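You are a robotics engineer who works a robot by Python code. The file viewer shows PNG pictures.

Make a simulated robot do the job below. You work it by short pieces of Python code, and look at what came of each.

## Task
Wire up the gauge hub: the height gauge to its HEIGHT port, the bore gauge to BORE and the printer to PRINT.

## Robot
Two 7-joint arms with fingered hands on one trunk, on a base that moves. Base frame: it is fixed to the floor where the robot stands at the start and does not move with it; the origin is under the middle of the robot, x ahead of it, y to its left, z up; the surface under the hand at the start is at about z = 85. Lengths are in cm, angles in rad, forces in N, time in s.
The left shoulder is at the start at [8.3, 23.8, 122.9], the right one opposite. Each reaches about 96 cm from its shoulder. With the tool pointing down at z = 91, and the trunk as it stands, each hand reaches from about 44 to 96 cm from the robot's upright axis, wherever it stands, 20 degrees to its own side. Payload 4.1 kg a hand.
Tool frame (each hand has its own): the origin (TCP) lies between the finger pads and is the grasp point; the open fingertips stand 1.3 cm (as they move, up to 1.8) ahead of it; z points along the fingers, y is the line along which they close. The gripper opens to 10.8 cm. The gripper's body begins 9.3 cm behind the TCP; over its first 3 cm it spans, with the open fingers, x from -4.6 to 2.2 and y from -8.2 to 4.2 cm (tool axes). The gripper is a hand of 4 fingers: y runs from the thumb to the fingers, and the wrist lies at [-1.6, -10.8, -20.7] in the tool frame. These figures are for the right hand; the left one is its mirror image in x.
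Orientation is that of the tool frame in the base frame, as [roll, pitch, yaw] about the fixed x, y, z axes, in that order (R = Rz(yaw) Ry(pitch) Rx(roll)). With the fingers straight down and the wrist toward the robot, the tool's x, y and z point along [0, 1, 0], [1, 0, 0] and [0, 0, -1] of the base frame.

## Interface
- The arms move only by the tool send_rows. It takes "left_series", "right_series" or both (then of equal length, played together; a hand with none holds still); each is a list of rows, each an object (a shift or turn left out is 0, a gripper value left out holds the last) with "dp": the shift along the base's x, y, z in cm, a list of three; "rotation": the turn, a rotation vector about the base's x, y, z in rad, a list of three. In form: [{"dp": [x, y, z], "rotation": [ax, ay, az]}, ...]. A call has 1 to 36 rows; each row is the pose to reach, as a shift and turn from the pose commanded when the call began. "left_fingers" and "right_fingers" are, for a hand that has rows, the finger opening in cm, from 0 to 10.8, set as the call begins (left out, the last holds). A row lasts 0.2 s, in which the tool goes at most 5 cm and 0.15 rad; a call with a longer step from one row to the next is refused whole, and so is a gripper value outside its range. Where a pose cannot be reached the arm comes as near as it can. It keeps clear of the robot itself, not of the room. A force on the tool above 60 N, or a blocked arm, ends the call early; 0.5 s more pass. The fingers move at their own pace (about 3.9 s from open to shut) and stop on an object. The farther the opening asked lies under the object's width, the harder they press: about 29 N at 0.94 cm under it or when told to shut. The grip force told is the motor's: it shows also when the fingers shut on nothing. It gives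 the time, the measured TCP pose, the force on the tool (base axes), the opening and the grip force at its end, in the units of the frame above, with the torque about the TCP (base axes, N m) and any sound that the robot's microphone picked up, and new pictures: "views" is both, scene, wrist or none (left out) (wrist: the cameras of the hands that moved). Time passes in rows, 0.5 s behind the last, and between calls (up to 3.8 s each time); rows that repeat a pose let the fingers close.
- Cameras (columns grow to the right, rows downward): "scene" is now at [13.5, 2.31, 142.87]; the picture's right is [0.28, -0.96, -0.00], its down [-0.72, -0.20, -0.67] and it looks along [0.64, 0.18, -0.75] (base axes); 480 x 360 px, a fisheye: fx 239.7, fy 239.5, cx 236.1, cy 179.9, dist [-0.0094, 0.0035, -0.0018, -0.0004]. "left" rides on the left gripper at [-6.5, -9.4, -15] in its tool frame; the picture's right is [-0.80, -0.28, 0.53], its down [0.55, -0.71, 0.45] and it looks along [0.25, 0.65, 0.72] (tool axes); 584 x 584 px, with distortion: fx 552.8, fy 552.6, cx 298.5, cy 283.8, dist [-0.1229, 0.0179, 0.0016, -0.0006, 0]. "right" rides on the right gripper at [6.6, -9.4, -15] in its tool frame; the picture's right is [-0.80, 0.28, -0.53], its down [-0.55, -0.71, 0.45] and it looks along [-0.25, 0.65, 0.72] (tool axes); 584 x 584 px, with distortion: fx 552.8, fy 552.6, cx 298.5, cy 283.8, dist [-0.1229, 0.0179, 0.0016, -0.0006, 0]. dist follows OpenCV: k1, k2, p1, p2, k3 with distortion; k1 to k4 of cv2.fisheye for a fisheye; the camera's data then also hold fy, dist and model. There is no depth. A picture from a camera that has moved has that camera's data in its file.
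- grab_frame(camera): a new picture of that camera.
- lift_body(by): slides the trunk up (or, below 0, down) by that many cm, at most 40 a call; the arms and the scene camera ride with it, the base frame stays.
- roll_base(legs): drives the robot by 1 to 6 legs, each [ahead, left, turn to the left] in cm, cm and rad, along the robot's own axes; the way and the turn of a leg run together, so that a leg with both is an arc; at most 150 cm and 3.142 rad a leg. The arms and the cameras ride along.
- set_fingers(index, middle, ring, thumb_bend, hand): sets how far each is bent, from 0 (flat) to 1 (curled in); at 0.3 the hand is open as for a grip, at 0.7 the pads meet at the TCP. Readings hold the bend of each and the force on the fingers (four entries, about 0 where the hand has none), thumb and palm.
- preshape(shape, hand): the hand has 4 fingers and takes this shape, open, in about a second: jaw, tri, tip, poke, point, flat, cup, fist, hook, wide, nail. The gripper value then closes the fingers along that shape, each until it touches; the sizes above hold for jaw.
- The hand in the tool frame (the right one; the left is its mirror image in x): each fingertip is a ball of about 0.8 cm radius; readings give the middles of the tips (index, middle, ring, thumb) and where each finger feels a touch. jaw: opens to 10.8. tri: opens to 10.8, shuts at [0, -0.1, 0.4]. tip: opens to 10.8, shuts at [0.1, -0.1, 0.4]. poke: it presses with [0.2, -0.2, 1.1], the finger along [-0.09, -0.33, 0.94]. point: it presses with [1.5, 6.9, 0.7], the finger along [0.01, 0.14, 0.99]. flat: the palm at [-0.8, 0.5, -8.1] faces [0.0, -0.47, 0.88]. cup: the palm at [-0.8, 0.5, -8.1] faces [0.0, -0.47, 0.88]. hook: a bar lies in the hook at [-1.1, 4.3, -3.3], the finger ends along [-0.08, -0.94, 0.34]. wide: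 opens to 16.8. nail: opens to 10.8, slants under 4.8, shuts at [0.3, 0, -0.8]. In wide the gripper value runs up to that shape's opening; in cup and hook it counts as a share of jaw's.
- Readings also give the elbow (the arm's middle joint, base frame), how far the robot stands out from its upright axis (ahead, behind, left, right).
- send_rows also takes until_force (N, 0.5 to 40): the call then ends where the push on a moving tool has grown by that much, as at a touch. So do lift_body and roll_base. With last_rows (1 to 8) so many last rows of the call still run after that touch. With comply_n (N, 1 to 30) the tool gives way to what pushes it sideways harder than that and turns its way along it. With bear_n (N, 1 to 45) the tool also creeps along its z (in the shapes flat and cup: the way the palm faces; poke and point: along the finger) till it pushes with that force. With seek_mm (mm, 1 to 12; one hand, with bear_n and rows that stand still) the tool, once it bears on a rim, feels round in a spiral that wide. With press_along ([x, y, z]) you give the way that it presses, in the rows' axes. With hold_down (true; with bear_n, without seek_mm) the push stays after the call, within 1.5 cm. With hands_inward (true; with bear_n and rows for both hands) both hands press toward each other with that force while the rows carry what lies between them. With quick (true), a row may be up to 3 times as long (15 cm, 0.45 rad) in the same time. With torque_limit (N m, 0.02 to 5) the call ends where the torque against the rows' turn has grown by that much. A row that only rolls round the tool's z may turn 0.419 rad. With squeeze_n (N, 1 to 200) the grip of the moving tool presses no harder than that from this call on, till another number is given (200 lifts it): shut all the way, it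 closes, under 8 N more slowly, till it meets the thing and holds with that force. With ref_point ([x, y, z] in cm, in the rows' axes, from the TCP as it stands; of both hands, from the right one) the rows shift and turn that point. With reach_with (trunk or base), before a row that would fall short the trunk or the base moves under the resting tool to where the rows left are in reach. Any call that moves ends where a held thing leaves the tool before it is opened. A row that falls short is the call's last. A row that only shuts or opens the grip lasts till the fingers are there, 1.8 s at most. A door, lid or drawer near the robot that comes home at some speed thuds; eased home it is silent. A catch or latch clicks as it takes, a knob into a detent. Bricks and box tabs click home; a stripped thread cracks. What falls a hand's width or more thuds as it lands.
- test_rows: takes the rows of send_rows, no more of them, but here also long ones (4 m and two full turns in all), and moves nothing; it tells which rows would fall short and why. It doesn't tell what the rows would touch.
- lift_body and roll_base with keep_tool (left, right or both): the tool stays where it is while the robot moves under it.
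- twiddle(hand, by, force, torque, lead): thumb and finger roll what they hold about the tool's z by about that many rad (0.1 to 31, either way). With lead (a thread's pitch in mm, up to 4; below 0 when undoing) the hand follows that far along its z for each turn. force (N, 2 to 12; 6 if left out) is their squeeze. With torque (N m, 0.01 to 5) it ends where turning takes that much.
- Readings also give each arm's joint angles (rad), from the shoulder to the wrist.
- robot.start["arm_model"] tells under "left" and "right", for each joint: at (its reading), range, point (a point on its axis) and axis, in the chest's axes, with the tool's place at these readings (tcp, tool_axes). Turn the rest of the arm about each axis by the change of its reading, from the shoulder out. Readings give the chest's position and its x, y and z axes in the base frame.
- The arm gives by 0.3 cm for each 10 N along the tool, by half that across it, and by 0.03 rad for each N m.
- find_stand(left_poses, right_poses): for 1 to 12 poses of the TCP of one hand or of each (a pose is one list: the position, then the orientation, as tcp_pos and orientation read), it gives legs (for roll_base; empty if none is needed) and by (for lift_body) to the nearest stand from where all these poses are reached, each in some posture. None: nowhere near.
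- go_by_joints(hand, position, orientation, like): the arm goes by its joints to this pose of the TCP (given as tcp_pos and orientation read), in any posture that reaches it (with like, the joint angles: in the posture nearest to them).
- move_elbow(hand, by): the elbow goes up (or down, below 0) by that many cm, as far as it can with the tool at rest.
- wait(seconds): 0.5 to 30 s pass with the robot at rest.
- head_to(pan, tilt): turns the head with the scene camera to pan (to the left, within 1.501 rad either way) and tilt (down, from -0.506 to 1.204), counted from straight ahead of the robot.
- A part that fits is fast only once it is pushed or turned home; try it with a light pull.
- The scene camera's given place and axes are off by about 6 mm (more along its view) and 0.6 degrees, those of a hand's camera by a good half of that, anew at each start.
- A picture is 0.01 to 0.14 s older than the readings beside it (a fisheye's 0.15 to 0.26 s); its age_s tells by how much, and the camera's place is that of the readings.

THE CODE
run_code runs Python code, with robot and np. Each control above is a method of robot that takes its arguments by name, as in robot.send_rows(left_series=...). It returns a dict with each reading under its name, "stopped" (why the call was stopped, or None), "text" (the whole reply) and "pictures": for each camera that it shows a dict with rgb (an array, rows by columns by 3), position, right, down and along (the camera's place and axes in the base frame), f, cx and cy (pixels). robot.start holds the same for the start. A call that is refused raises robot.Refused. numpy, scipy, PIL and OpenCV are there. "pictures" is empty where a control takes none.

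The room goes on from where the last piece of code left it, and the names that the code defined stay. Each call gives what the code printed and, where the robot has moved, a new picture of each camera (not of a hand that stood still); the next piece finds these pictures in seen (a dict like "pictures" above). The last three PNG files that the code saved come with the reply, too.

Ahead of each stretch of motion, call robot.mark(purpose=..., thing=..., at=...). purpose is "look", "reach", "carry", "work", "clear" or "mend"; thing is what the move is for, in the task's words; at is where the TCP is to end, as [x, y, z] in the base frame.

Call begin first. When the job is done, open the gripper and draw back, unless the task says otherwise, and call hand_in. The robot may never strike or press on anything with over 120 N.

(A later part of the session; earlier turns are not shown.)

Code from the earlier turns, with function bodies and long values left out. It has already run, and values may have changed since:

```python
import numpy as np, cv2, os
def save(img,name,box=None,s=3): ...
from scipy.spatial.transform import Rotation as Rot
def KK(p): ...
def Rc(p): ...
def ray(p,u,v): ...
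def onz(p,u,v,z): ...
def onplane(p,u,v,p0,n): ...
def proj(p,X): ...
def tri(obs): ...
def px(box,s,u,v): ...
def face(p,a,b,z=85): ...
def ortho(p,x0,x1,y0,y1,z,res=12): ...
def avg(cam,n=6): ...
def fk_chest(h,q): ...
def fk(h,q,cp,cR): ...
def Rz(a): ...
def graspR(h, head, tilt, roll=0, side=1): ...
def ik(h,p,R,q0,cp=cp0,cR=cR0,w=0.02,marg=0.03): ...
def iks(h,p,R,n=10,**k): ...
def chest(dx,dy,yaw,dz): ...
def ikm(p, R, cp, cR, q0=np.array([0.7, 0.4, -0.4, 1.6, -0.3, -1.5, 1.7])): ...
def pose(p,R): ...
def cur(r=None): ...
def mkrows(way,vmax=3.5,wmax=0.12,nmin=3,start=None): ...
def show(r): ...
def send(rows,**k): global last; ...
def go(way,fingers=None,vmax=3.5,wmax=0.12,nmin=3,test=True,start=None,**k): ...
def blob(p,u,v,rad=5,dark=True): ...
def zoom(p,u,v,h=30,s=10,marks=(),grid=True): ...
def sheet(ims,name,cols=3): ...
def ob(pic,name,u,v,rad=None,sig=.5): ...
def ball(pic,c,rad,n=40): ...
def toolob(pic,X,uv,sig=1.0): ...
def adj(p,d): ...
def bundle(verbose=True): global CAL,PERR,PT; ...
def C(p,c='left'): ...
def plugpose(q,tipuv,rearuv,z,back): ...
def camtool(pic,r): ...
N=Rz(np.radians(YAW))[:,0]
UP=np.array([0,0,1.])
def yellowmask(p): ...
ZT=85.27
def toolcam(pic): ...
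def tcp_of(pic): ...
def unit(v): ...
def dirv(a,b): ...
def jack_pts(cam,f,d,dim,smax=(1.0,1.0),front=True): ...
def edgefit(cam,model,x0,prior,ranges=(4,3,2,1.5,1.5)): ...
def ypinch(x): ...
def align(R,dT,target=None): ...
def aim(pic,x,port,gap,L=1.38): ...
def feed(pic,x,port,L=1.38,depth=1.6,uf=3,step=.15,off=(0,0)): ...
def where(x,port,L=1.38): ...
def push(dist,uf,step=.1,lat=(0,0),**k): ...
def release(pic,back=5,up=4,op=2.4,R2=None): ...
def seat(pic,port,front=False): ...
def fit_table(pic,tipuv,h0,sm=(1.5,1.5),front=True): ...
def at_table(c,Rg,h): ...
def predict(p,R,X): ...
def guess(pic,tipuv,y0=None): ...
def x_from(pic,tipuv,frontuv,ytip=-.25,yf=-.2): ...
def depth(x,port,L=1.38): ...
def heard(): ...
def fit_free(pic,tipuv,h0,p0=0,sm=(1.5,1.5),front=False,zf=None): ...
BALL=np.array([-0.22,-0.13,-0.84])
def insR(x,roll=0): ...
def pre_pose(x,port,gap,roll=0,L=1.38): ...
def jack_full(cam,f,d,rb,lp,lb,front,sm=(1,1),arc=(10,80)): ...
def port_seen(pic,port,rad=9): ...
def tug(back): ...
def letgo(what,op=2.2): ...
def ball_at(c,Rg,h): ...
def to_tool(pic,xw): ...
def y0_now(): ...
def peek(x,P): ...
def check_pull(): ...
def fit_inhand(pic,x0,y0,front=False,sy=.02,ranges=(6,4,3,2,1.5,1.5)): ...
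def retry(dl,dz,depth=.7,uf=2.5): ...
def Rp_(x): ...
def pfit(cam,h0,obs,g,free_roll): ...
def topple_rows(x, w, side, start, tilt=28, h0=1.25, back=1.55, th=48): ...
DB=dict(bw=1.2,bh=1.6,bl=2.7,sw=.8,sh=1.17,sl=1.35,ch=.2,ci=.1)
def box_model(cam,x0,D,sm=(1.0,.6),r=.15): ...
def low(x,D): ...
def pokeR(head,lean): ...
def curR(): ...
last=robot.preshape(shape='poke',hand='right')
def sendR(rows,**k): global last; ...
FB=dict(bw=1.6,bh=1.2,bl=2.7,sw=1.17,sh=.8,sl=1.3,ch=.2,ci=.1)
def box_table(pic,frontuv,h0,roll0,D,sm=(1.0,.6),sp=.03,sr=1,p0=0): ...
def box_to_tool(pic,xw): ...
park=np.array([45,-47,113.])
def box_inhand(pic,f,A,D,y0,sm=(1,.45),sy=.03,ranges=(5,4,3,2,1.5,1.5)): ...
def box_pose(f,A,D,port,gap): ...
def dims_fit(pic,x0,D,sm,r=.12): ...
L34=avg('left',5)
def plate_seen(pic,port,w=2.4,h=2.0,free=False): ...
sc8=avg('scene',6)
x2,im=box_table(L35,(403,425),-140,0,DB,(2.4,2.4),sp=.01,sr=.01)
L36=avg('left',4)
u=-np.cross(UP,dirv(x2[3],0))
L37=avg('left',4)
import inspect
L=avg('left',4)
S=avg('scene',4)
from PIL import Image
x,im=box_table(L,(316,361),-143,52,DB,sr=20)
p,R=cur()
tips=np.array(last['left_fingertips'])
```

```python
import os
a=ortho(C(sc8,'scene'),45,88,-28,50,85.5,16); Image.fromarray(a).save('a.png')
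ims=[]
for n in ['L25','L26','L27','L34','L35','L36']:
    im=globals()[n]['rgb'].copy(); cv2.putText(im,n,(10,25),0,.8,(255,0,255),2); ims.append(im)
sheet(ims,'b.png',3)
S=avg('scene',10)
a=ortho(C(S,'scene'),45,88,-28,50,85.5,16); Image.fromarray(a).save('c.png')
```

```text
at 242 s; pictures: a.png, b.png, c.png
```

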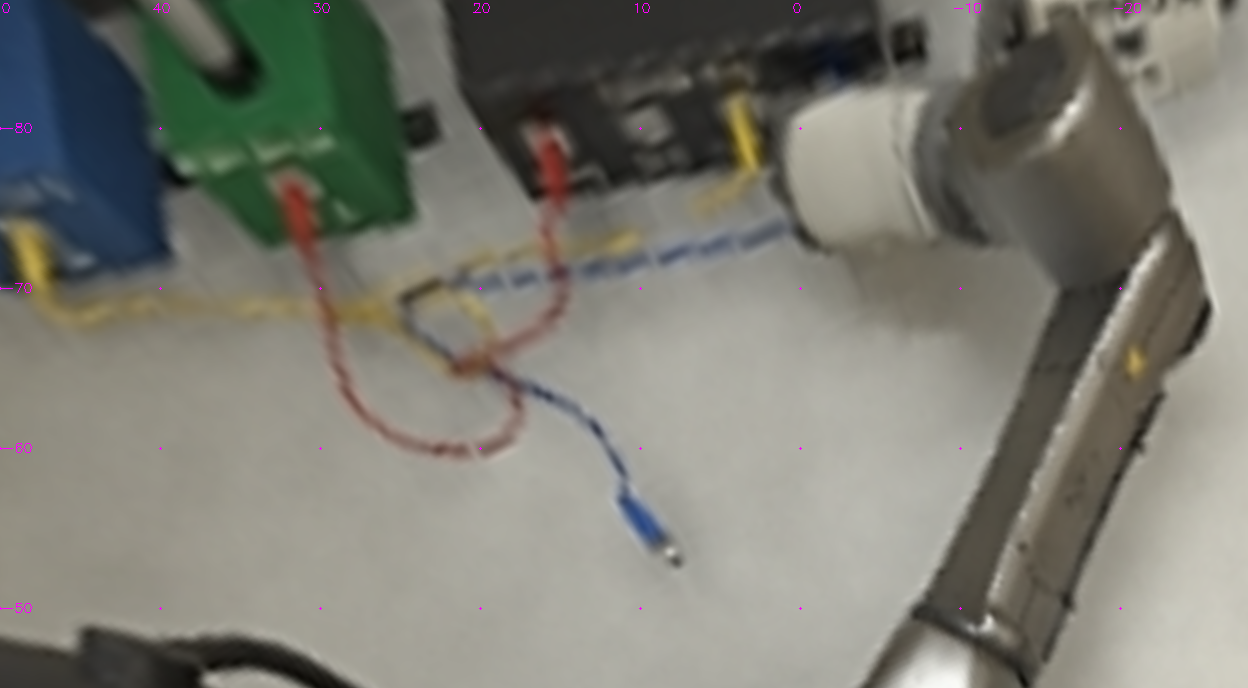

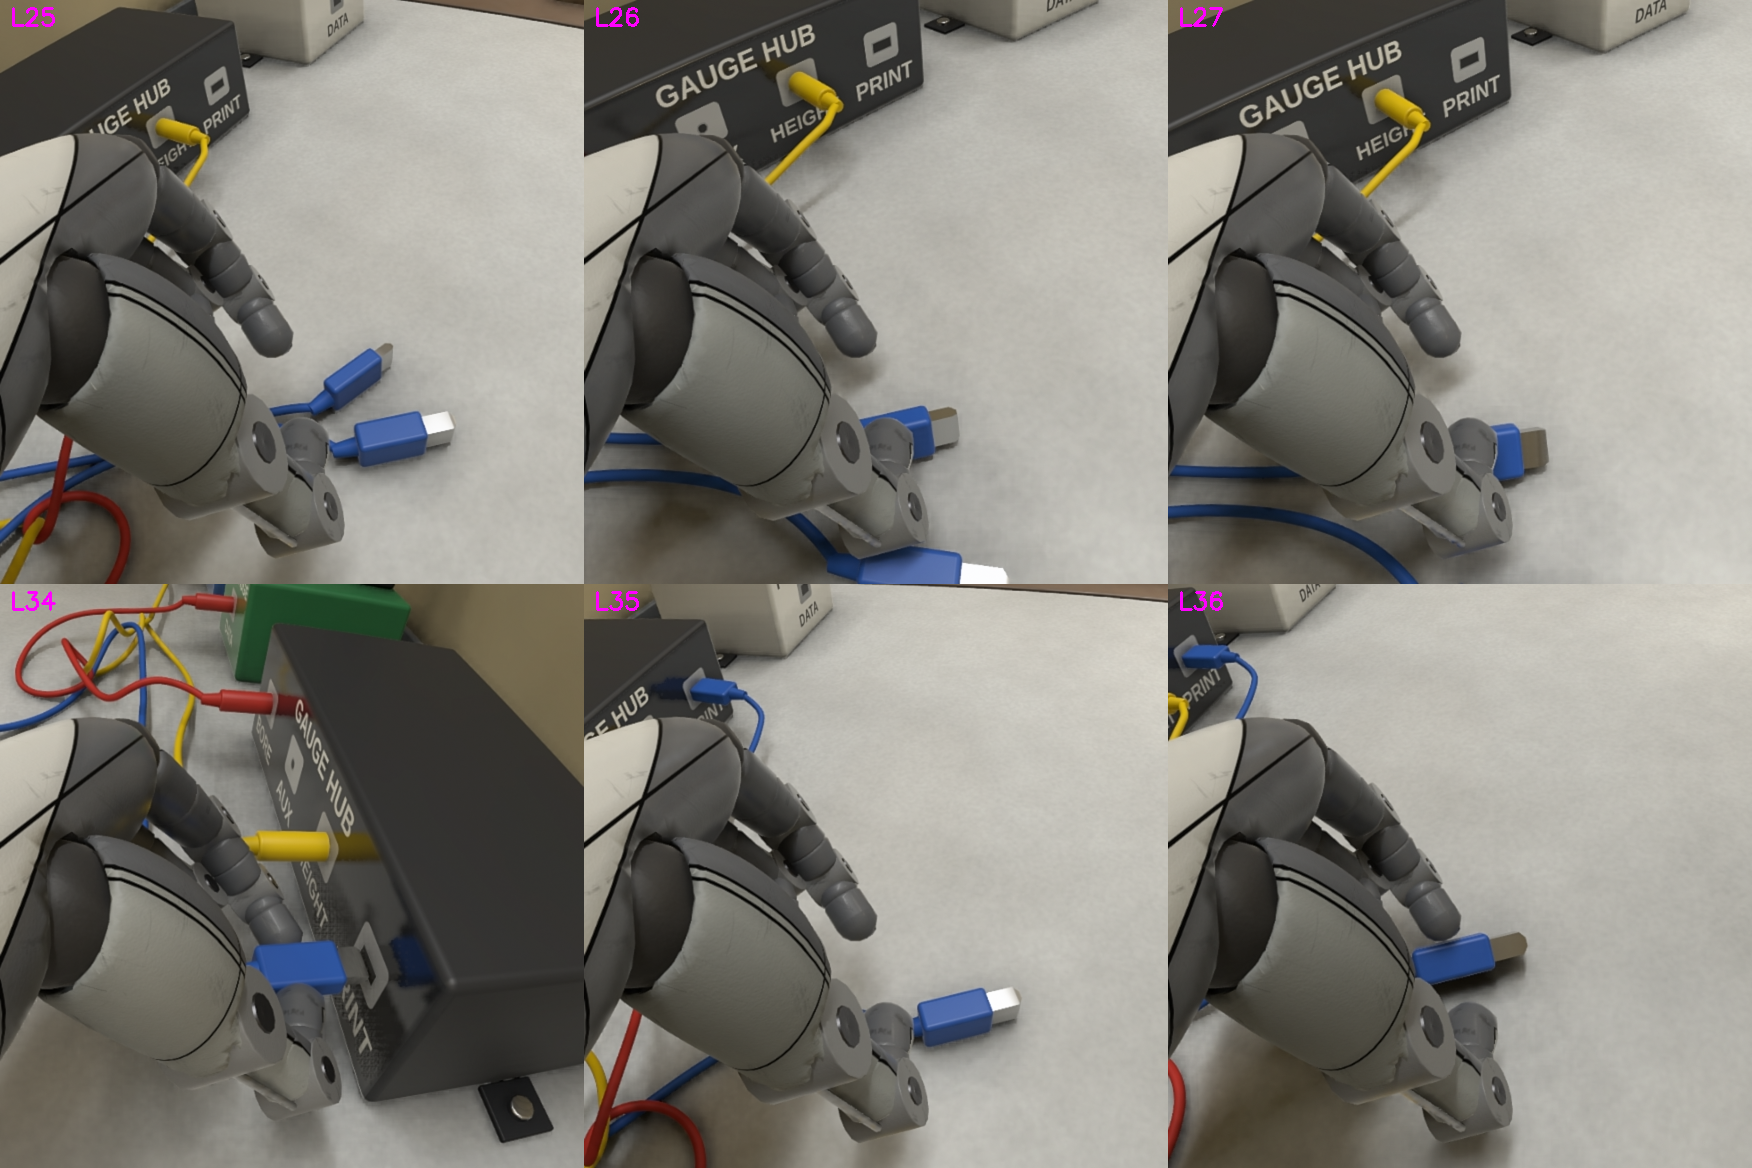

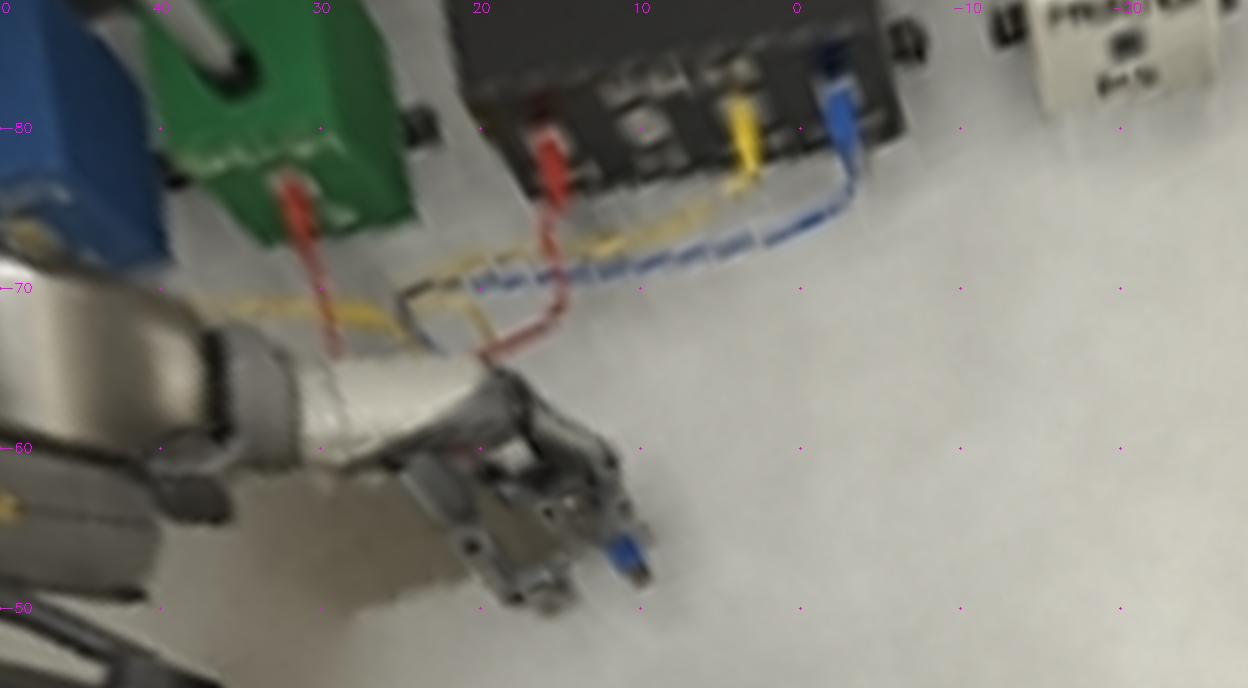

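```python
def crop(p,box,s):
    x0,y0,x1,y1=box
    return cv2.resize(p['rgb'][y0:y1,x0:x1],None,fx=s,fy=s,interpolation=cv2.INTER_CUBIC)
Image.fromarray(crop(L34,(0,0,260,180),6)).save('a.png')
ims=[]
for n in ['R29','R30','Ra','L31','L32','L33']:
    im=globals()[n]['rgb'].copy(); cv2.putText(im,n,(10,25),0,.8,(255,0,255),2); ims.append(im)
sheet(ims,'b.png',3)
print(os.listdir('pics')[-20:])
```

```text
['119_left.json', '025_right.png', '374_left.png', '255_left.json', '046_right.json', '377_scene.png', '437_left.json', '296_left.json', '252_left.png', '000_right.json', '529_left.json', '398_right.json', '502_scene.png', '134_left.json', '082_scene.json', '120_left.json', '012_scene.json', '061_left.png', '389_scene.png', '439_right.json']
at 242 s; pictures: a.png, b.png
```

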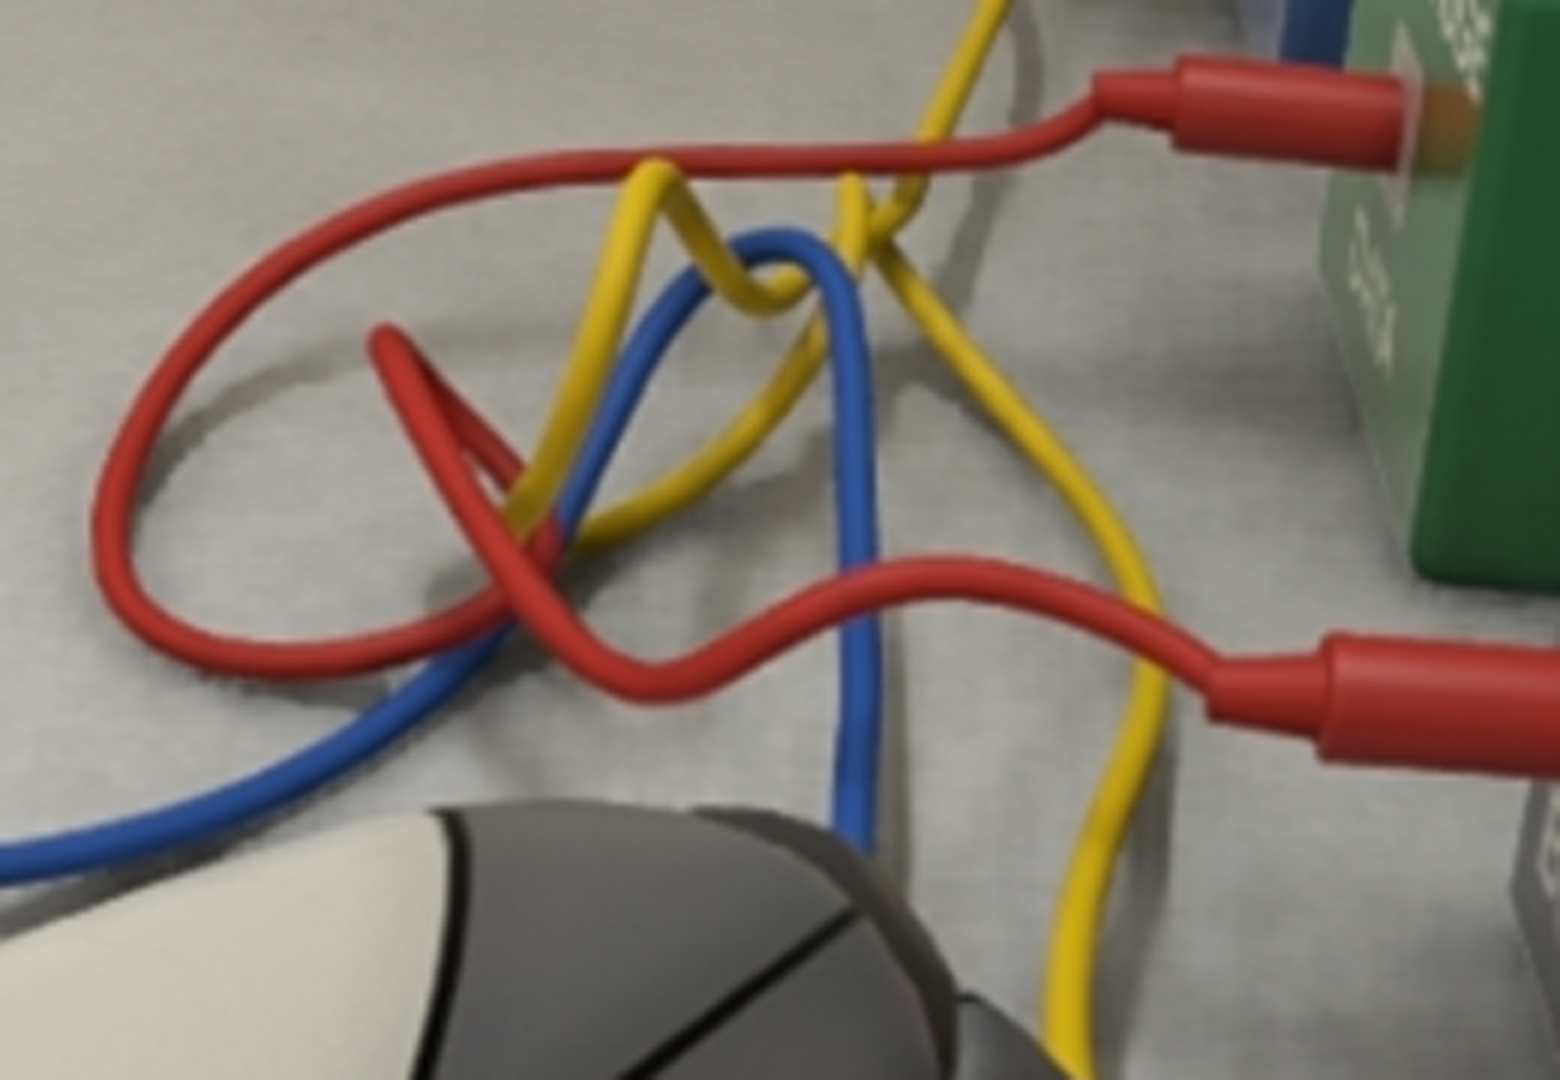

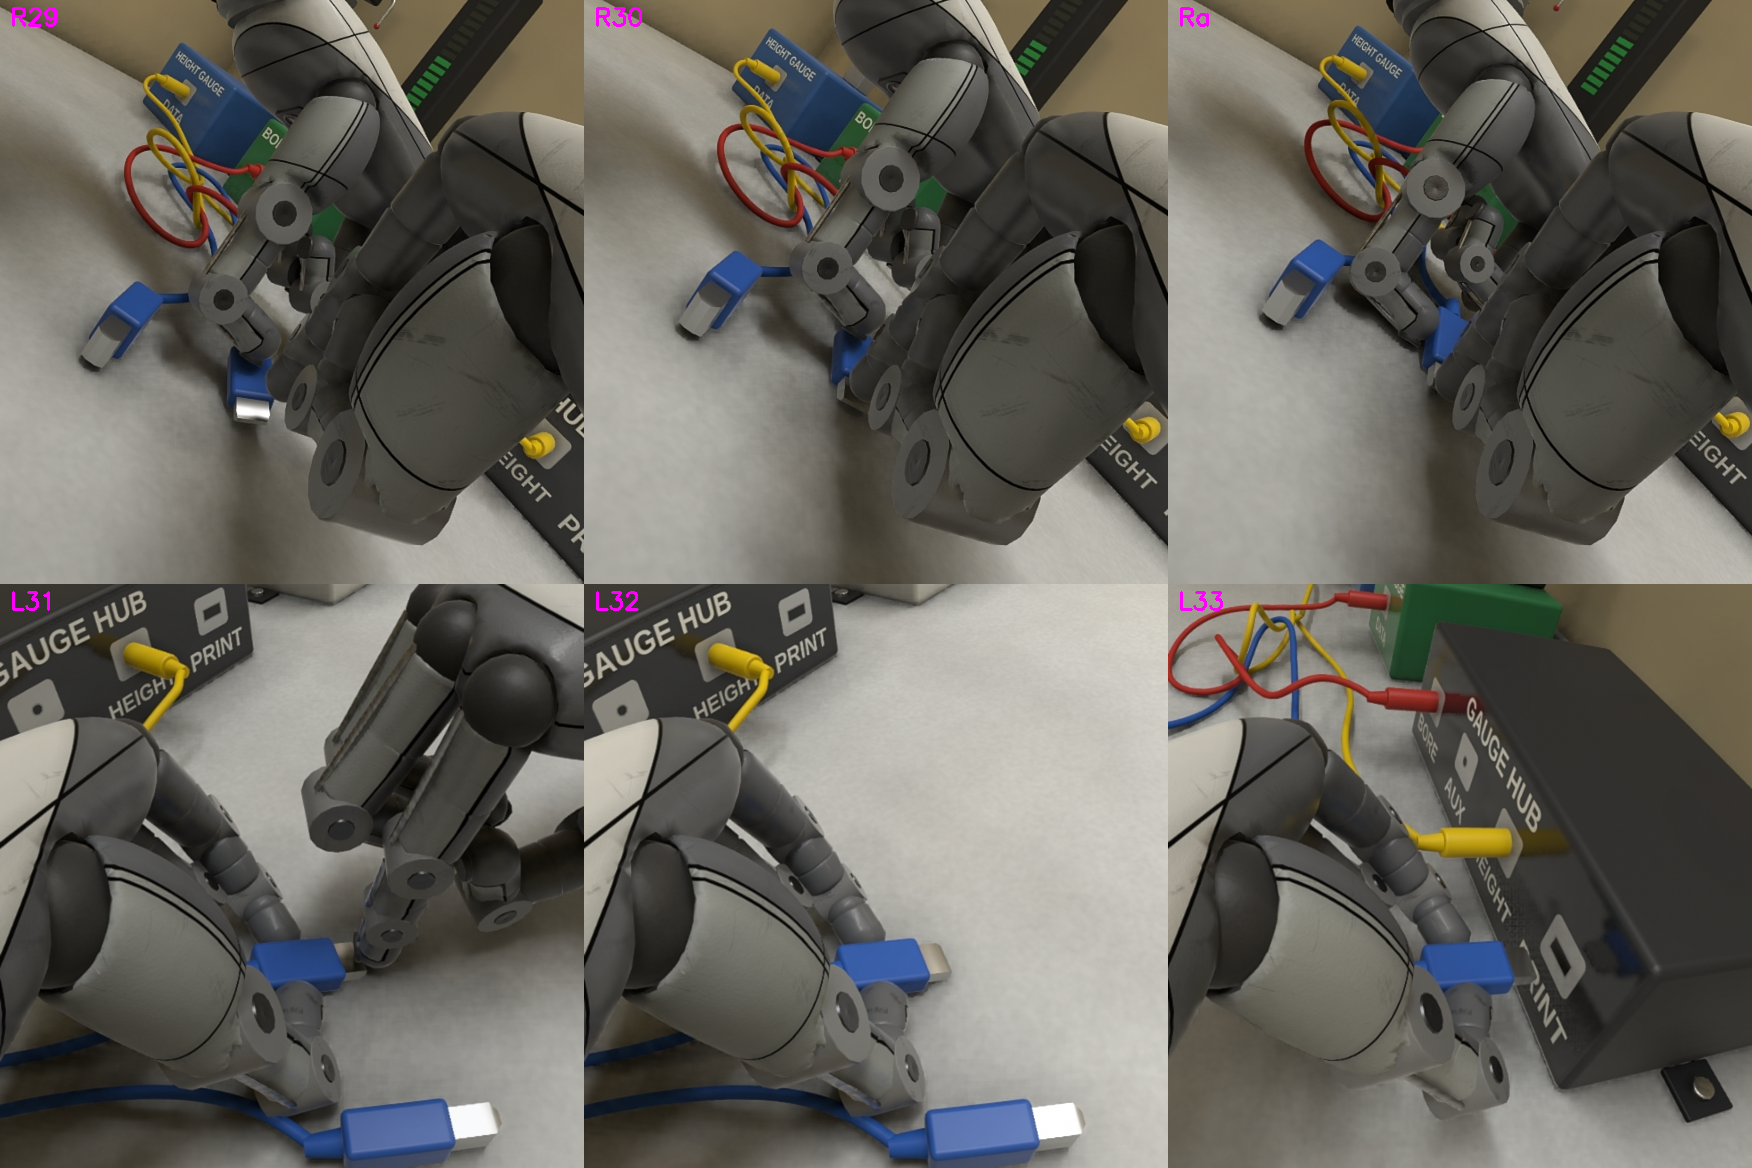

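```python
RB=np.array([0.25,-0.05,0.33])
hd=-146.3; ax=dirv(np.radians(hd),0) if abs(dirv(np.pi/2,0)[0])<1e-6 else dirv(hd,0); print(ax)
rt=np.array([ax[1],-ax[0],0]); print(rt)
fr=np.r_[x[:2],ZT+.615]+.39*rt
cpt=fr+.8*ax+UP*(.4+.8)
for h,l in [(40,32),(48,32),(56,32)]:
    Rr=pokeR(h,l); pr_=cpt-Rr@RB
    rows=mkrows([(pr_+7*ax+7*UP,Rr),(pr_+1.6*UP+.3*ax,Rr)],start=curR())
    t=robot.test_rows(right_series=rows); print(h,l,len(rows),t['text'][:400])
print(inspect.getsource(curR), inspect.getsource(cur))
```

```text
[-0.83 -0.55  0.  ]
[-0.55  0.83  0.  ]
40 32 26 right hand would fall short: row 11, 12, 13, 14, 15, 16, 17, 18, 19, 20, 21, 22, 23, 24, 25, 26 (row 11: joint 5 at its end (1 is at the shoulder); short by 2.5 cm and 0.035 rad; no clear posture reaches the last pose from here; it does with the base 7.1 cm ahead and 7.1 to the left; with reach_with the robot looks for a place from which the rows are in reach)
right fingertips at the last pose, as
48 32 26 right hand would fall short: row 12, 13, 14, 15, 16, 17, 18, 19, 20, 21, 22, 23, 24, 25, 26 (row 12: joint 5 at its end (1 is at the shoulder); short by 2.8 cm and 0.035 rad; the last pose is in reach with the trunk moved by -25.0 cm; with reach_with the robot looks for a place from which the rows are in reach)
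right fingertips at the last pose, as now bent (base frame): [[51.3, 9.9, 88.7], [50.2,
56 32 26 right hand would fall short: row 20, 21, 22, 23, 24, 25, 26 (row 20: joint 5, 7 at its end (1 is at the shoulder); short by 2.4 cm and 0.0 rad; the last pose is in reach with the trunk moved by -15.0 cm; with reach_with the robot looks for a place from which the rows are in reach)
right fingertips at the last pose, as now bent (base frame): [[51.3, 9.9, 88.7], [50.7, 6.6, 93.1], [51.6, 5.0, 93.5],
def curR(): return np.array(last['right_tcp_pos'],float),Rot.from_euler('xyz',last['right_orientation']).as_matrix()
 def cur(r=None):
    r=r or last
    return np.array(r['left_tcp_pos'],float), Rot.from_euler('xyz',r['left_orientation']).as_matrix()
at 242 s; pictures: scene
```

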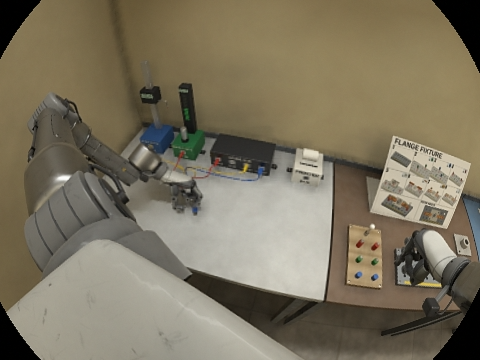

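```python
for h in [56,62,70,80,90]:
  for l in [25,32,40,48]:
    Rr=pokeR(h,l); pr_=cpt-Rr@RB
    hv=np.array([np.cos(np.radians(h)),np.sin(np.radians(h)),0])
    rows=mkrows([(pr_-7*hv+7*UP,Rr),(pr_+1.6*UP,Rr),(pr_-.3*UP,Rr)],start=curR())
    t=robot.test_rows(right_series=rows); print(h,l,len(rows),t['text'].split('\n')[0][:230])
```

```text
56 25 26 right hand would fall short: row 23, 24, 25, 26 (row 23: the arm would meet the robot's body; short by 2.5 cm and 0.0 rad; the last pose is in reach with the trunk moved by -15.0 cm; with reach_with the robot looks for a place fro
56 32 26 right hand would fall short: row 21, 22, 23, 24, 25, 26 (row 21: the arm would meet the robot's body; short by 1.3 cm and 0.0 rad; the last pose is in reach with the trunk moved by -15.0 cm; with reach_with the robot looks for a p
56 40 26 right hand would fall short: row 22, 23, 24, 25, 26 (row 22: the arm would meet the robot's body; short by 3.5 cm and 0.017 rad; the last pose is in reach with the trunk moved by -5.0 cm; with reach_with the robot looks for a plac
56 48 26 right hand would fall short: row 21, 22, 23, 24, 25, 26 (row 21: joint 5, 7 at its end (1 is at the shoulder); short by 1.9 cm and 0.017 rad; the last pose is in reach with the trunk moved by -10.0 cm; with reach_with the robot lo
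62 25 26 right hand would fall short: row 23, 24, 25, 26 (row 23: the arm would meet the robot's body; short by 0.8 cm and 0.0 rad; the last pose is in reach with the trunk moved by -10.0 cm; with reach_with the robot looks for a place fro
62 32 26 right hand would fall short: row 24, 25, 26 (row 24: the arm would meet the robot's body; short by 1.4 cm and 0.0 rad; the last pose is in reach with the trunk moved by -5.0 cm; with reach_with the robot looks for a place from whi
62 40 26 right hand would fall short: row 23, 24, 25, 26 (row 23: the arm would meet the robot's body; short by 0.8 cm and 0.0 rad; the last pose is in reach with the trunk moved by -10.0 cm; with reach_with the robot looks for a place fro
62 48 26 right hand would fall short: row 23, 24, 25, 26 (row 23: the arm would meet the robot's body; short by 1.7 cm and 0.0 rad; the last pose is in reach with the trunk moved by -10.0 cm; with reach_with the robot looks for a place fro
70 25 25 right hand would fall short: row 22, 23, 24, 25 (row 22: the arm would meet the robot's body; short by 1.5 cm and 0.0 rad; the last pose is in reach with the trunk moved by -5.0 cm; with reach_with the robot looks for a place from
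70 32 25 right hand would fall short: row 23, 24, 25 (row 23: the arm would meet the robot's body; short by 1.3 cm and 0.0 rad; the last pose is in reach with the trunk moved by -5.0 cm; with reach_with the robot looks for a place from whi
70 40 25 right hand would fall short: row 24, 25 (row 24: the arm would meet the robot's body; short by 1.4 cm and 0.0 rad; the last pose is in reach with the trunk moved by -5.0 cm; with reach_with the robot looks for a place from which t
70 48 25 right hand would fall short: row 23, 24, 25 (row 23: the arm would meet the robot's body; short by 0.9 cm and 0.0 rad; the last pose is in reach with the trunk moved by -5.0 cm; with reach_with the robot looks for a place from whi
80 25 25 right hand would fall short: row 21, 22, 23, 24, 25 (row 21: the arm would meet the robot's body; short by 3.5 cm and 0.0 rad; the last pose is in reach with the trunk moved by -10.0 cm; with reach_with the robot looks for a place
80 32 25 right hand would fall short: row 21, 22, 23, 24, 25 (row 21: the arm would meet the robot's body; short by 0.6 cm and 0.0 rad; the last pose is in reach with the trunk moved by -5.0 cm; with reach_with the robot looks for a place 
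80 40 25 right hand would fall short: row 22, 23, 24, 25 (row 22: the arm would meet the robot's body; short by 1.2 cm and 0.0 rad; the last pose is in reach with the trunk moved by -5.0 cm; with reach_with the robot looks for a place from
80 48 25 right hand would fall short: row 22, 23, 24, 25 (row 22: the arm would meet the robot's body; short by 0.8 cm and 0.0 rad; the last pose is in reach with the trunk moved by -5.0 cm; with reach_with the robot looks for a place from
90 25 25 right hand would fall short: row 20, 21, 22, 23, 24, 25 (row 20: the arm would meet the robot's body; short by 2.2 cm and 0.0 rad; the last pose is in reach with the trunk moved by -10.0 cm; with reach_with the robot looks for a p
90 32 25 right hand would fall short: row 20, 21, 22, 23, 24, 25 (row 20: the arm would meet the robot's body; short by 0.8 cm and 0.0 rad; the last pose is in reach with the trunk moved by -10.0 cm; with reach_with the robot looks for a p
90 40 25 right hand would fall short: row 21, 22, 23, 24, 25 (row 21: the arm would meet the robot's body; short by 1.2 cm and 0.0 rad; the last pose is in reach with the trunk moved by -10.0 cm; with reach_with the robot looks for a place
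90 48 25 right hand would fall short: row 21, 22, 23, 24, 25 (row 21: the arm would meet the robot's body; short by 0.9 cm and 0.0 rad; the last pose is in reach with the trunk moved by -10.0 cm; with reach_with the robot looks for a place
at 242 s; pictures: scene
```

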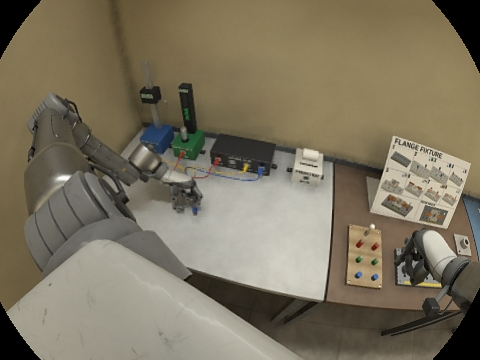

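```python
ok=[]
for h in [20,34,48,62]:
  for l in [18,25,32]:
   for sp in [-70,-55,-40,-25,-10]:
    Rr=pokeR(h,l)@Rz(np.radians(sp)); pr_=cpt-Rr@RB
    hv=np.array([np.cos(np.radians(70)),np.sin(np.radians(70)),0])
    rows=mkrows([(pr_-7*hv+7*UP,Rr),(pr_+1.6*UP,Rr),(pr_-.3*UP,Rr)],start=curR())
    t=robot.test_rows(right_series=rows); s=t['text'].split('\n')[0]
    import re
    m=re.search(r'row ([\d, ]+)\(row \d+: ([^;]*);',s)
    print(h,l,sp,len(rows),(len(m.group(1).split(',')),m.group(2)[:30]) if m else s[:60])
```

```text
20 18 -70 26 (7, "the arm would meet the robot's")
20 18 -55 26 (5, "the arm would meet the robot's")
20 18 -40 25 (5, "the arm would meet the robot's")
20 18 -25 25 (6, "the arm would meet the robot's")
20 18 -10 25 (7, "the arm would meet the robot's")
20 25 -70 26 (5, "the arm would meet the robot's")
20 25 -55 26 (5, "the arm would meet the robot's")
20 25 -40 25 (9, 'joint 5 at its end (1 is at th')
20 25 -25 25 (10, "the arm would meet the robot's")
20 25 -10 25 (9, "the arm would meet the robot's")
20 32 -70 26 (5, "the arm would meet the robot's")
20 32 -55 25 (7, 'joint 5, 7 at its end (1 is at')
20 32 -40 25 (14, 'joint 5, 7 at its end (1 is at')
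20 32 -25 25 (16, 'joint 5 at its end (1 is at th')
20 32 -10 25 (13, "the arm would meet the robot's")
34 18 -70 26 (10, "the arm would meet the robot's")
34 18 -55 26 (6, "the arm would meet the robot's")
34 18 -40 26 (5, "the arm would meet the robot's")
34 18 -25 25 (5, "the arm would meet the robot's")
34 18 -10 25 (6, "the arm would meet the robot's")
34 25 -70 26 (8, "the arm would meet the robot's")
34 25 -55 26 (5, "the arm would meet the robot's")
34 25 -40 25 (4, "the arm would meet the robot's")
34 25 -25 25 (8, 'joint 5, 7 at its end (1 is at')
34 25 -10 25 (14, 'joint 5 at its end (1 is at th')
34 32 -70 26 (6, "the arm would meet the robot's")
34 32 -55 26 (4, "the arm would meet the robot's")
34 32 -40 25 (4, "the arm would meet the robot's")
34 32 -25 25 (12, 'joint 5, 7 at its end (1 is at')
34 32 -10 25 (15, 'joint 5, 7 at its end (1 is at')
48 18 -70 28 (11, "the arm would meet the robot's")
48 18 -55 26 (9, "the arm would meet the robot's")
48 18 -40 26 (7, "the arm would meet the robot's")
48 18 -25 26 (5, "the arm would meet the robot's")
48 18 -10 25 (4, "the arm would meet the robot's")
48 25 -70 28 (10, "the arm would meet the robot's")
48 25 -55 26 (7, "the arm would meet the robot's")
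48 25 -40 26 (5, "the arm would meet the robot's")
48 25 -25 25 (4, "the arm would meet the robot's")
48 25 -10 25 (5, "the arm would meet the robot's")
48 32 -70 28 (8, "the arm would meet the robot's")
48 32 -55 26 (6, "the arm would meet the robot's")
48 32 -40 25 (4, "the arm would meet the robot's")
48 32 -25 25 (3, "the arm would meet the robot's")
48 32 -10 25 (6, 'joint 5, 7 at its end (1 is at')
62 18 -70 32 (13, "the arm would meet the robot's")
62 18 -55 28 (11, "the arm would meet the robot's")
62 18 -40 26 (9, "the arm would meet the robot's")
62 18 -25 26 (7, "the arm would meet the robot's")
62 18 -10 25 (4, "the arm would meet the robot's")
62 25 -70 32 (11, "the arm would meet the robot's")
62 25 -55 28 (9, "the arm would meet the robot's")
62 25 -40 26 (7, "the arm would meet the robot's")
62 25 -25 26 (5, "the arm would meet the robot's")
62 25 -10 25 (4, "the arm would meet the robot's")
62 32 -70 32 (10, "the arm would meet the robot's")
62 32 -55 28 (7, "the arm would meet the robot's")
62 32 -40 26 (5, "the arm would meet the robot's")
62 32 -25 25 (4, "the arm would meet the robot's")
62 32 -10 25 (3, "the arm would meet the robot's")
at 242 s; pictures: scene
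```

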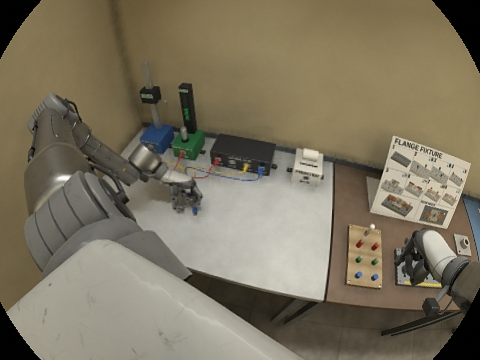

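```python
def pose(p,R): return [float(a) for a in p]+[float(a) for a in Rot.from_matrix(R).as_euler('xyz')]
p,R=cur()
Rr=pokeR(64,33); pr_=cpt-Rr@RB
Rp=graspR('left',9.8,28,1); pp=PT['pr']-4*N+0.5*UP
print(robot.find_stand(left_poses=[pose(p,R),pose(p-1.2*UP,R)],right_poses=[pose(pr_-.3*UP,Rr)])['text'])
print(robot.find_stand(left_poses=[pose(p,R),pose(p-1.2*UP,R),pose(pp,Rp),pose(pp+3*N,Rp)],right_poses=[pose(pr_-.3*UP,Rr)])['text'])
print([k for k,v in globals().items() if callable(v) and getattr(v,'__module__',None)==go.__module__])
print({j:(v.get('range') if isinstance(v,dict) else v) for j,v in enumerate(robot.start['arm_model']['left']['joints'])} if 'joints' in robot.start['arm_model']['left'] else robot.start['arm_model']['left'])
# as a stand-in for a lower trunk: left hand higher
for dz in (5,8,10):
    print(dz,robot.test_rows(left_series=mkrows([(p+dz*UP,R)]))['text'].split('\n')[0][:200])
    rows=mkrows([(pr_-7*hv+(7+dz)*UP,Rr),(pr_+(1.6+dz)*UP,Rr),(pr_+(dz-.6)*UP,Rr)],start=curR())
    print('   R',robot.test_rows(right_series=rows)['text'].split('\n')[0][:200])
```

```text
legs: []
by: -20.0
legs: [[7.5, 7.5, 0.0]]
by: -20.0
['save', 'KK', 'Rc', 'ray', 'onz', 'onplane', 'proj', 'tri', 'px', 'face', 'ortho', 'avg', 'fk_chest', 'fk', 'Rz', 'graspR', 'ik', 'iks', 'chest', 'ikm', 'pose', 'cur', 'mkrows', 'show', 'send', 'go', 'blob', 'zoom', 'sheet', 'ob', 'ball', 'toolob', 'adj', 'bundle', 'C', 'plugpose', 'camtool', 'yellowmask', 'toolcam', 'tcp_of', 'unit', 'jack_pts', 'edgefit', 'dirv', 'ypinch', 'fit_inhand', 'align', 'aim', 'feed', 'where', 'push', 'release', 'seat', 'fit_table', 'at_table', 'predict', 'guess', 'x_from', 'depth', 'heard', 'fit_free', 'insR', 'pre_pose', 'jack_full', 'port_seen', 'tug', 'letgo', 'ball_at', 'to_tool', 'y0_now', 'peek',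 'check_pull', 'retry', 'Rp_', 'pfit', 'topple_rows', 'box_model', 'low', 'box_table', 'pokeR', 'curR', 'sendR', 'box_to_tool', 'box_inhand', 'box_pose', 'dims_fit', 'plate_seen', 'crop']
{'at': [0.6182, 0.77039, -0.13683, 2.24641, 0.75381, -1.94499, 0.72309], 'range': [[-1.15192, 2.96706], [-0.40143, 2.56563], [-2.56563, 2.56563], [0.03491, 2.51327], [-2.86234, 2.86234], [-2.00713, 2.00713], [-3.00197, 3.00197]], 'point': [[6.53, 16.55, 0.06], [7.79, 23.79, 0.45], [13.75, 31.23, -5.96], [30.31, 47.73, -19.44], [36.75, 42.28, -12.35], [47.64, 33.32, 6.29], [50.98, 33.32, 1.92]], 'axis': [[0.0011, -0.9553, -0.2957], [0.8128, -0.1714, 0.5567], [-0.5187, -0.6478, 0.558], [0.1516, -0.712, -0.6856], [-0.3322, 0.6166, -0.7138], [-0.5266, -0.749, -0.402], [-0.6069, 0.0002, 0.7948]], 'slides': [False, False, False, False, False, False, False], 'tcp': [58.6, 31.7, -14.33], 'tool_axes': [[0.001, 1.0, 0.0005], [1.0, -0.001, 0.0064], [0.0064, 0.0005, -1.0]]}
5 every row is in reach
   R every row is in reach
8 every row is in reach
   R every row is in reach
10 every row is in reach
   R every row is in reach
at 242 s; pictures: scene
```

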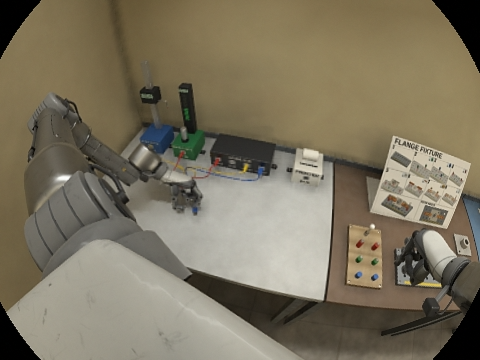

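```python
for dz in (0,7,12):
    way=[(np.array([56,2,90+dz]),graspR('left',-110,28,1)),(np.array([66,-16,90+dz]),graspR('left',-70,28,1)),(pp-2*N+dz*UP,Rp),(pp+3*N+dz*UP,Rp)]
    rows=mkrows(way,4,.14); print(dz,len(rows),robot.test_rows(left_series=rows[:36])['text'][:600])
```

```text
0 30 every row is in reach
left fingertips at the last pose, as now bent (base frame): [[80.1, -18.5, 90.6], [77.6, -21.5, 93.9], [75.7, -22.2, 93.9], [80.6, -22.8, 90.6]]
7 30 every row is in reach
left fingertips at the last pose, as now bent (base frame): [[80.1, -18.5, 97.6], [77.6, -21.5, 100.9], [75.7, -22.2, 100.9], [80.6, -22.8, 97.6]]
12 31 every row is in reach
left fingertips at the last pose, as now bent (base frame): [[80.1, -18.5, 102.6], [77.6, -21.5, 105.9], [75.7, -22.2, 105.9], [80.6, -22.8, 102.6]]
at 242 s; pictures: scene
```

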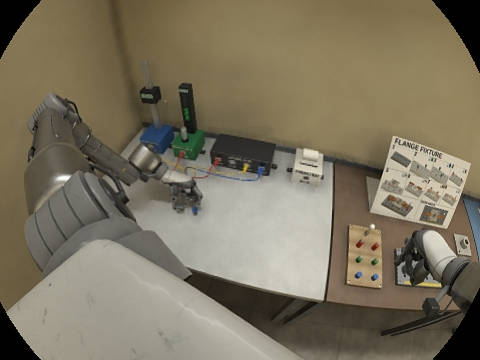

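```python
robot.mark(purpose='reach',thing="printer cable's plug",at=[float(a) for a in pr_])
last=robot.lift_body(by=-7,keep_tool='both',until_force=12); print(last['text'])
L38=avg('left',4)
x,im=box_table(L38,proj(C(L38),x[:3][None])[0],-146,62,DB,sr=20)
sheet([im],'fit.png',1)
```

```text
time_s: 247.2
left_tcp_pos: [52.43, 12.07, 87.1]
left_orientation: [3.106, 0.49, 0.675]
left_contact_force: [-0.3, -0.6, 0.6]
left_moment: [0.0, -0.01, -0.05]
left_grip_width: 2.63
left_grasp_force: 0.2
left_shape: nail
left_bend: [0.68, 0.93, 0.95, 0.29]
left_finger forces: [0.1, 0.1, 0.0, 0.0, 0.1, 0.1]
left_fingertips: [[-0.07, 2.1, -0.72], [0.91, -0.43, -5.11], [2.75, -0.68, -5.97], [0.0, -2.19, -0.91]]
left_joint angles: [0.199, 1.731, -1.299, 1.756, 0.07, 0.667, 1.349]
left_elbow: [33.66, 32.81, 131.5]
right_tcp_pos: [45.17, -46.97, 113.05]
right_orientation: [2.97, -0.001, 1.925]
right_contact_force: [0.1, 0.3, 0.3]
right_moment: [0.04, -0.01, -0.02]
right_grip_width: 0.0
right_grasp_force: 0.0
right_shape: poke
right_bend: [0.71, 0.93, 0.95, 1.0]
right_finger forces: [0.0, 0.0, 0.0, 0.0, 0.1, 0.0]
right_fingertips: [[0.32, -0.12, 0.3], [-0.97, -0.4, -5.11], [-2.72, -0.78, -5.84], [0.66, -0.34, -4.52]]
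right_joint angles: [1.03, 1.155, -0.667, 2.429, -1.998, 1.262, -2.316]
right_elbow: [21.25, -84.5, 125.64]
trunk travel left (down, up): [-78.2, 15.8]
robot x, y, heading: [5.66, -23.96, -0.3]
stands out: [49.5, 28.9, 70.3, 60.9]
chest position: [5.99, -23.59, 127.75]
chest axes: [[0.9559, -0.2938, -0.0025], [0.2938, 0.9559, -0.0012], [0.0028, 0.0004, 1.0]]
head pan, tilt: [0.75, 0.85]
front [52.58 10.12 86.24] [-146.52    0.94   57.68] 0.31856023677704465
at 247 s; pictures: scene, fit.png
```

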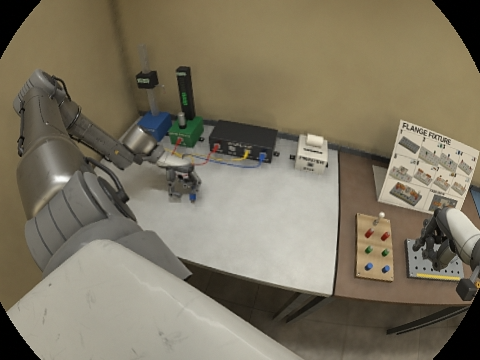

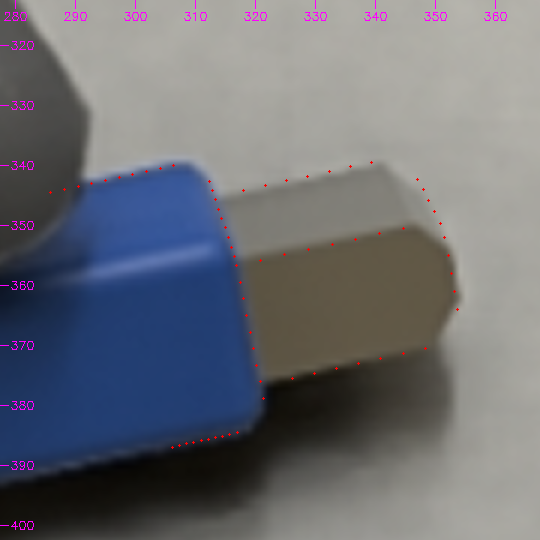

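```python
p,R=cur()
robot.mark(purpose='work',thing="printer cable's plug",at=(p+.9*rt-.75*UP).tolist())
rows=[dict(dp=(rt*.9*np.sin(s*np.pi/2)-UP*.75*(s**1.3)).tolist()) for s in np.linspace(1/6,1,6)]
send(rows,until_force=3)
L39=avg('left',4)
g=x[:3]+.5*rt; g[2]=ZT+.63
x,im=box_table(L39,proj(C(L39),g[None])[0],-146,85,DB,sr=20)
sheet([im,cv2.resize(L39['rgb'],(540,540))],'fit.png',2)
```

```text
t 249.2 stopped: stopped in row 6 (left hand): the force on the tool changed by as much as was asked; the commanded pose now lies on the row's line, as far along as the tool got
  tcp_pos [52.04, 12.77, 86.4];  orientation [3.106, 0.492, 0.675];  contact_force [-0.5, 1.0, 0.8];  moment [0.02, -0.01, 0.0];  grip_width 2.66;  grasp_force 0.0;  finger forces [1.2, 0.0, 0.0, 0.0, 0.0, 0.0];  fingertips [[-0.12, 2.06, -0.83], [0.91, -0.43, -5.11], [2.75, -0.68, -5.97], [0.0, -2.19, -0.91]];  joint angles [0.18, 1.724, -1.299, 1.74, 0.086, 0.677, 1.319];  elbow [33.28, 32.67, 130.65];
  + time_s: 249.2
  + left_tcp_pos: [52.04, 12.77, 86.4]
  + left_orientation: [3.106, 0.492, 0.675]
  + left_contact_force: [-0.5, 1.0, 0.8]
  + left_moment: [0.02, -0.01, 0.0]
  + left_grip_width: 2.66
  + left_grasp_force: 0.0
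  + left_shape: nail
  + left_bend: [0.69, 0.93, 0.95, 0.29]
  + left_finger forces: [1.2, 0.0, 0.0, 0.0, 0.0, 0.0]
  + left_fingertips: [[-0.12, 2.06, -0.83], [0.91, -0.43, -5.11], [2.75, -0.68, -5.97], [0.0, -2.19, -0.91]]
  + left_touch: [[0.38, 1.67, 0.04], -, -, -]
  + left_joint angles: [0.18, 1.724, -1.299, 1.74, 0.086, 0.677, 1.319]
  + left_elbow: [33.28, 32.67, 130.65]
  + right_tcp_pos: [45.17, -46.97, 113.04]
  + right_orientation: [2.97, -0.001, 1.926]
  + right_contact_force: [0.5, -0.8, 0.1]
  + right_moment: [0.01, 0.03, -0.02]
  + right_grip_width: 0.0
  + right_grasp_force: 0.1
  + right_shape: poke
  + right_bend: [0.71, 0.93, 0.95, 1.0]
  + right_finger forces: [0.0, 0.0, 0.0, 0.1, 0.0, 0.0]
  + right_fingertips: [[0.32, -0.12, 0.3], [-0.97, -0.4, -5.11], [-2.72, -0.78, -5.84], [0.66, -0.34, -4.52]]
  + right_joint angles: [1.03, 1.155, -0.667, 2.429, -1.998, 1.262, -2.316]
  + right_elbow: [21.74, -84.69, 125.68]
  + left joints allow a turn about the tool's z of: [5.061, -3.142]
  + trunk travel left (down, up): [-78.3, 15.7]
  + robot x, y, heading: [5.66, -23.96, -0.3]
  + stands out: [49.5, 28.9, 70.5, 60.9]
  + chest position: [5.98, -23.6, 127.75]
  + chest axes: [[0.9559, -0.2938, -0.0025], [0.2937, 0.9559, -0.0011], [0.0027, 0.0003, 1.0]]
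  + head pan, tilt: [0.75, 0.85]
  + stopped in row 6 (left hand): the force on the tool changed by as much as was asked; the commanded pose now lies on the row's line, as far along as the tool got
front [52.29 10.62 85.89] [-147.31   -0.33   90.27] 0.15554288233963454
at 249 s; pictures: scene, left, fit.png
```

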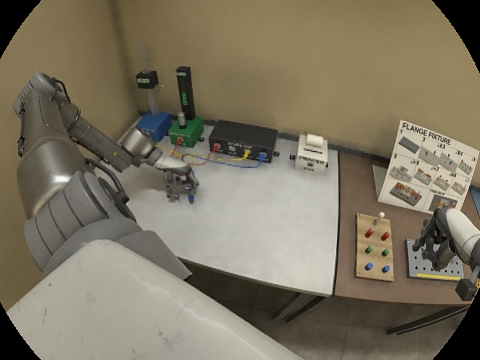

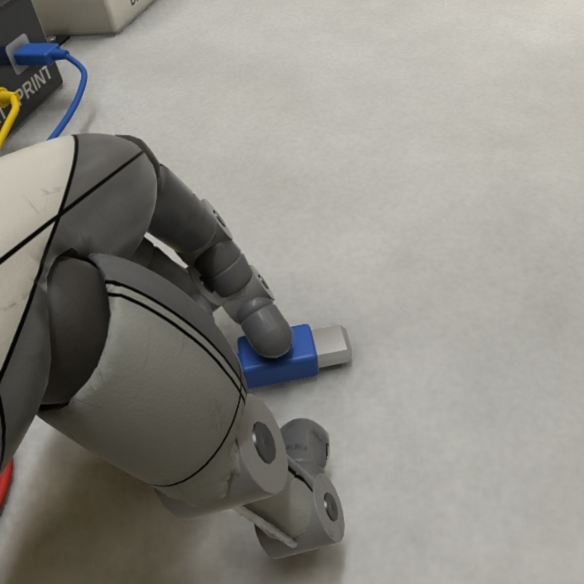

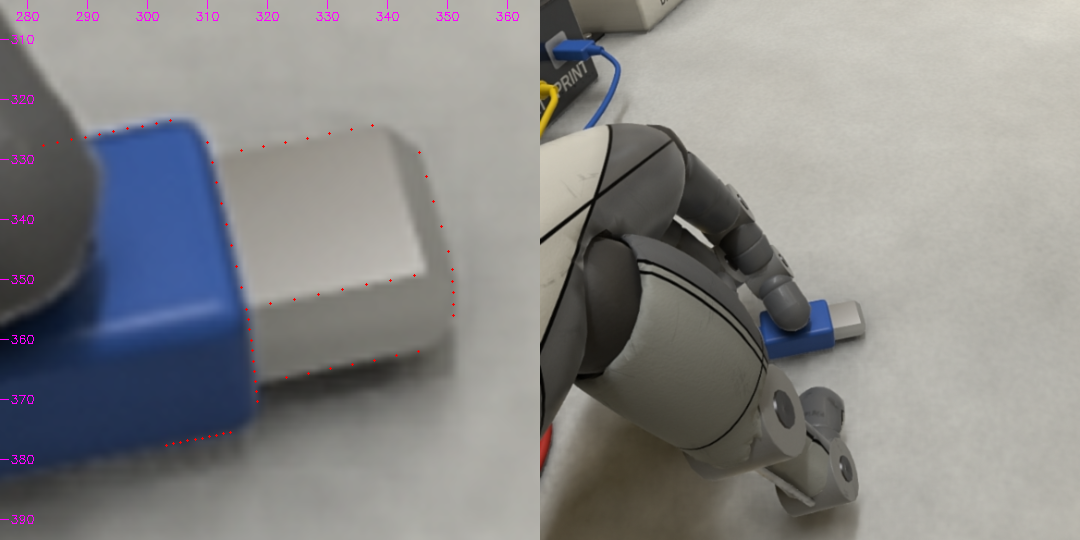

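```python
def show(r):
    print('t',r['time_s'],'stopped:',r['stopped'])
    print('  ',[(k_,r.get('left_'+k_)) for k_ in ('tcp_pos','orientation','contact_force','moment','grip_width','grasp_force','finger forces','fingertips','touch','joint angles','elbow')],'R',r.get('right_contact_force'),heard())
xb=x.copy(); ax=dirv(xb[3],0); rt=np.array([ax[1],-ax[0],0]); print(ax)
cpt=xb[:3]+.72*ax+UP*(.4+.8)
Rr=pokeR(62,33); pr_=cpt-Rr@RB
rows=mkrows([(pr_-7*hv+7*UP,Rr),(pr_+1.0*UP,Rr)],start=curR())
t=robot.test_rows(right_series=rows+[dict(dp=(np.array(rows[-1]['dp'])-1.6*UP).tolist(),rotation=rows[-1]['rotation'])]); print(t['text'][:300])
if t['text'].startswith('every'):
    robot.mark(purpose='reach',thing="printer cable's plug",at=pr_.tolist())
    sendR(rows)
    L40=avg('left',4); R40=avg('right',4)
    pr0,Rr0=curR(); b=pr0+Rr0@np.array(last['right_fingertips'][0]); print(b,cpt)
    sheet([zoom(L40,350,320,70,4,ball(C(L40),b,.8)),cv2.resize(R40['rgb'],(560,560))],'fit.png',2)
```

```text
[-0.84 -0.54  0.  ]
every row is in reach
right fingertips at the last pose, as now bent (base frame): [[51.7, 10.2, 86.5], [51.3, 6.8, 90.8], [52.4, 5.3, 91.3], [50.1, 7.9, 90.4]]
t 255.4 stopped: None [('tcp_pos', [52.12, 9.83, 88.45]), ('orientation', [2.563, -0.005, 2.656]), ('contact_force', [0.6, -0.1, -0.6]), ('finger forces', [0.0, 0.1, 0.0, 0.0, 0.1, 0.0]), ('fingertips', [[0.32, -0.12, 0.3], [-0.97, -0.4, -5.11], [-2.72, -0.78, -5.84], [0.66, -0.34, -4.52]]), ('touch', None), ('joint angles', [0.995, -0.22, -1.34, 1.23, -2.803, 0.379, -2.543]), ('elbow', [37.6, -41.52, 106.4])] left F [0.3, 0.1, -0.2] []
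[51.87 10.04 88.13] [51.68 10.23 87.09]
at 255 s; pictures: scene, right, fit.png
```

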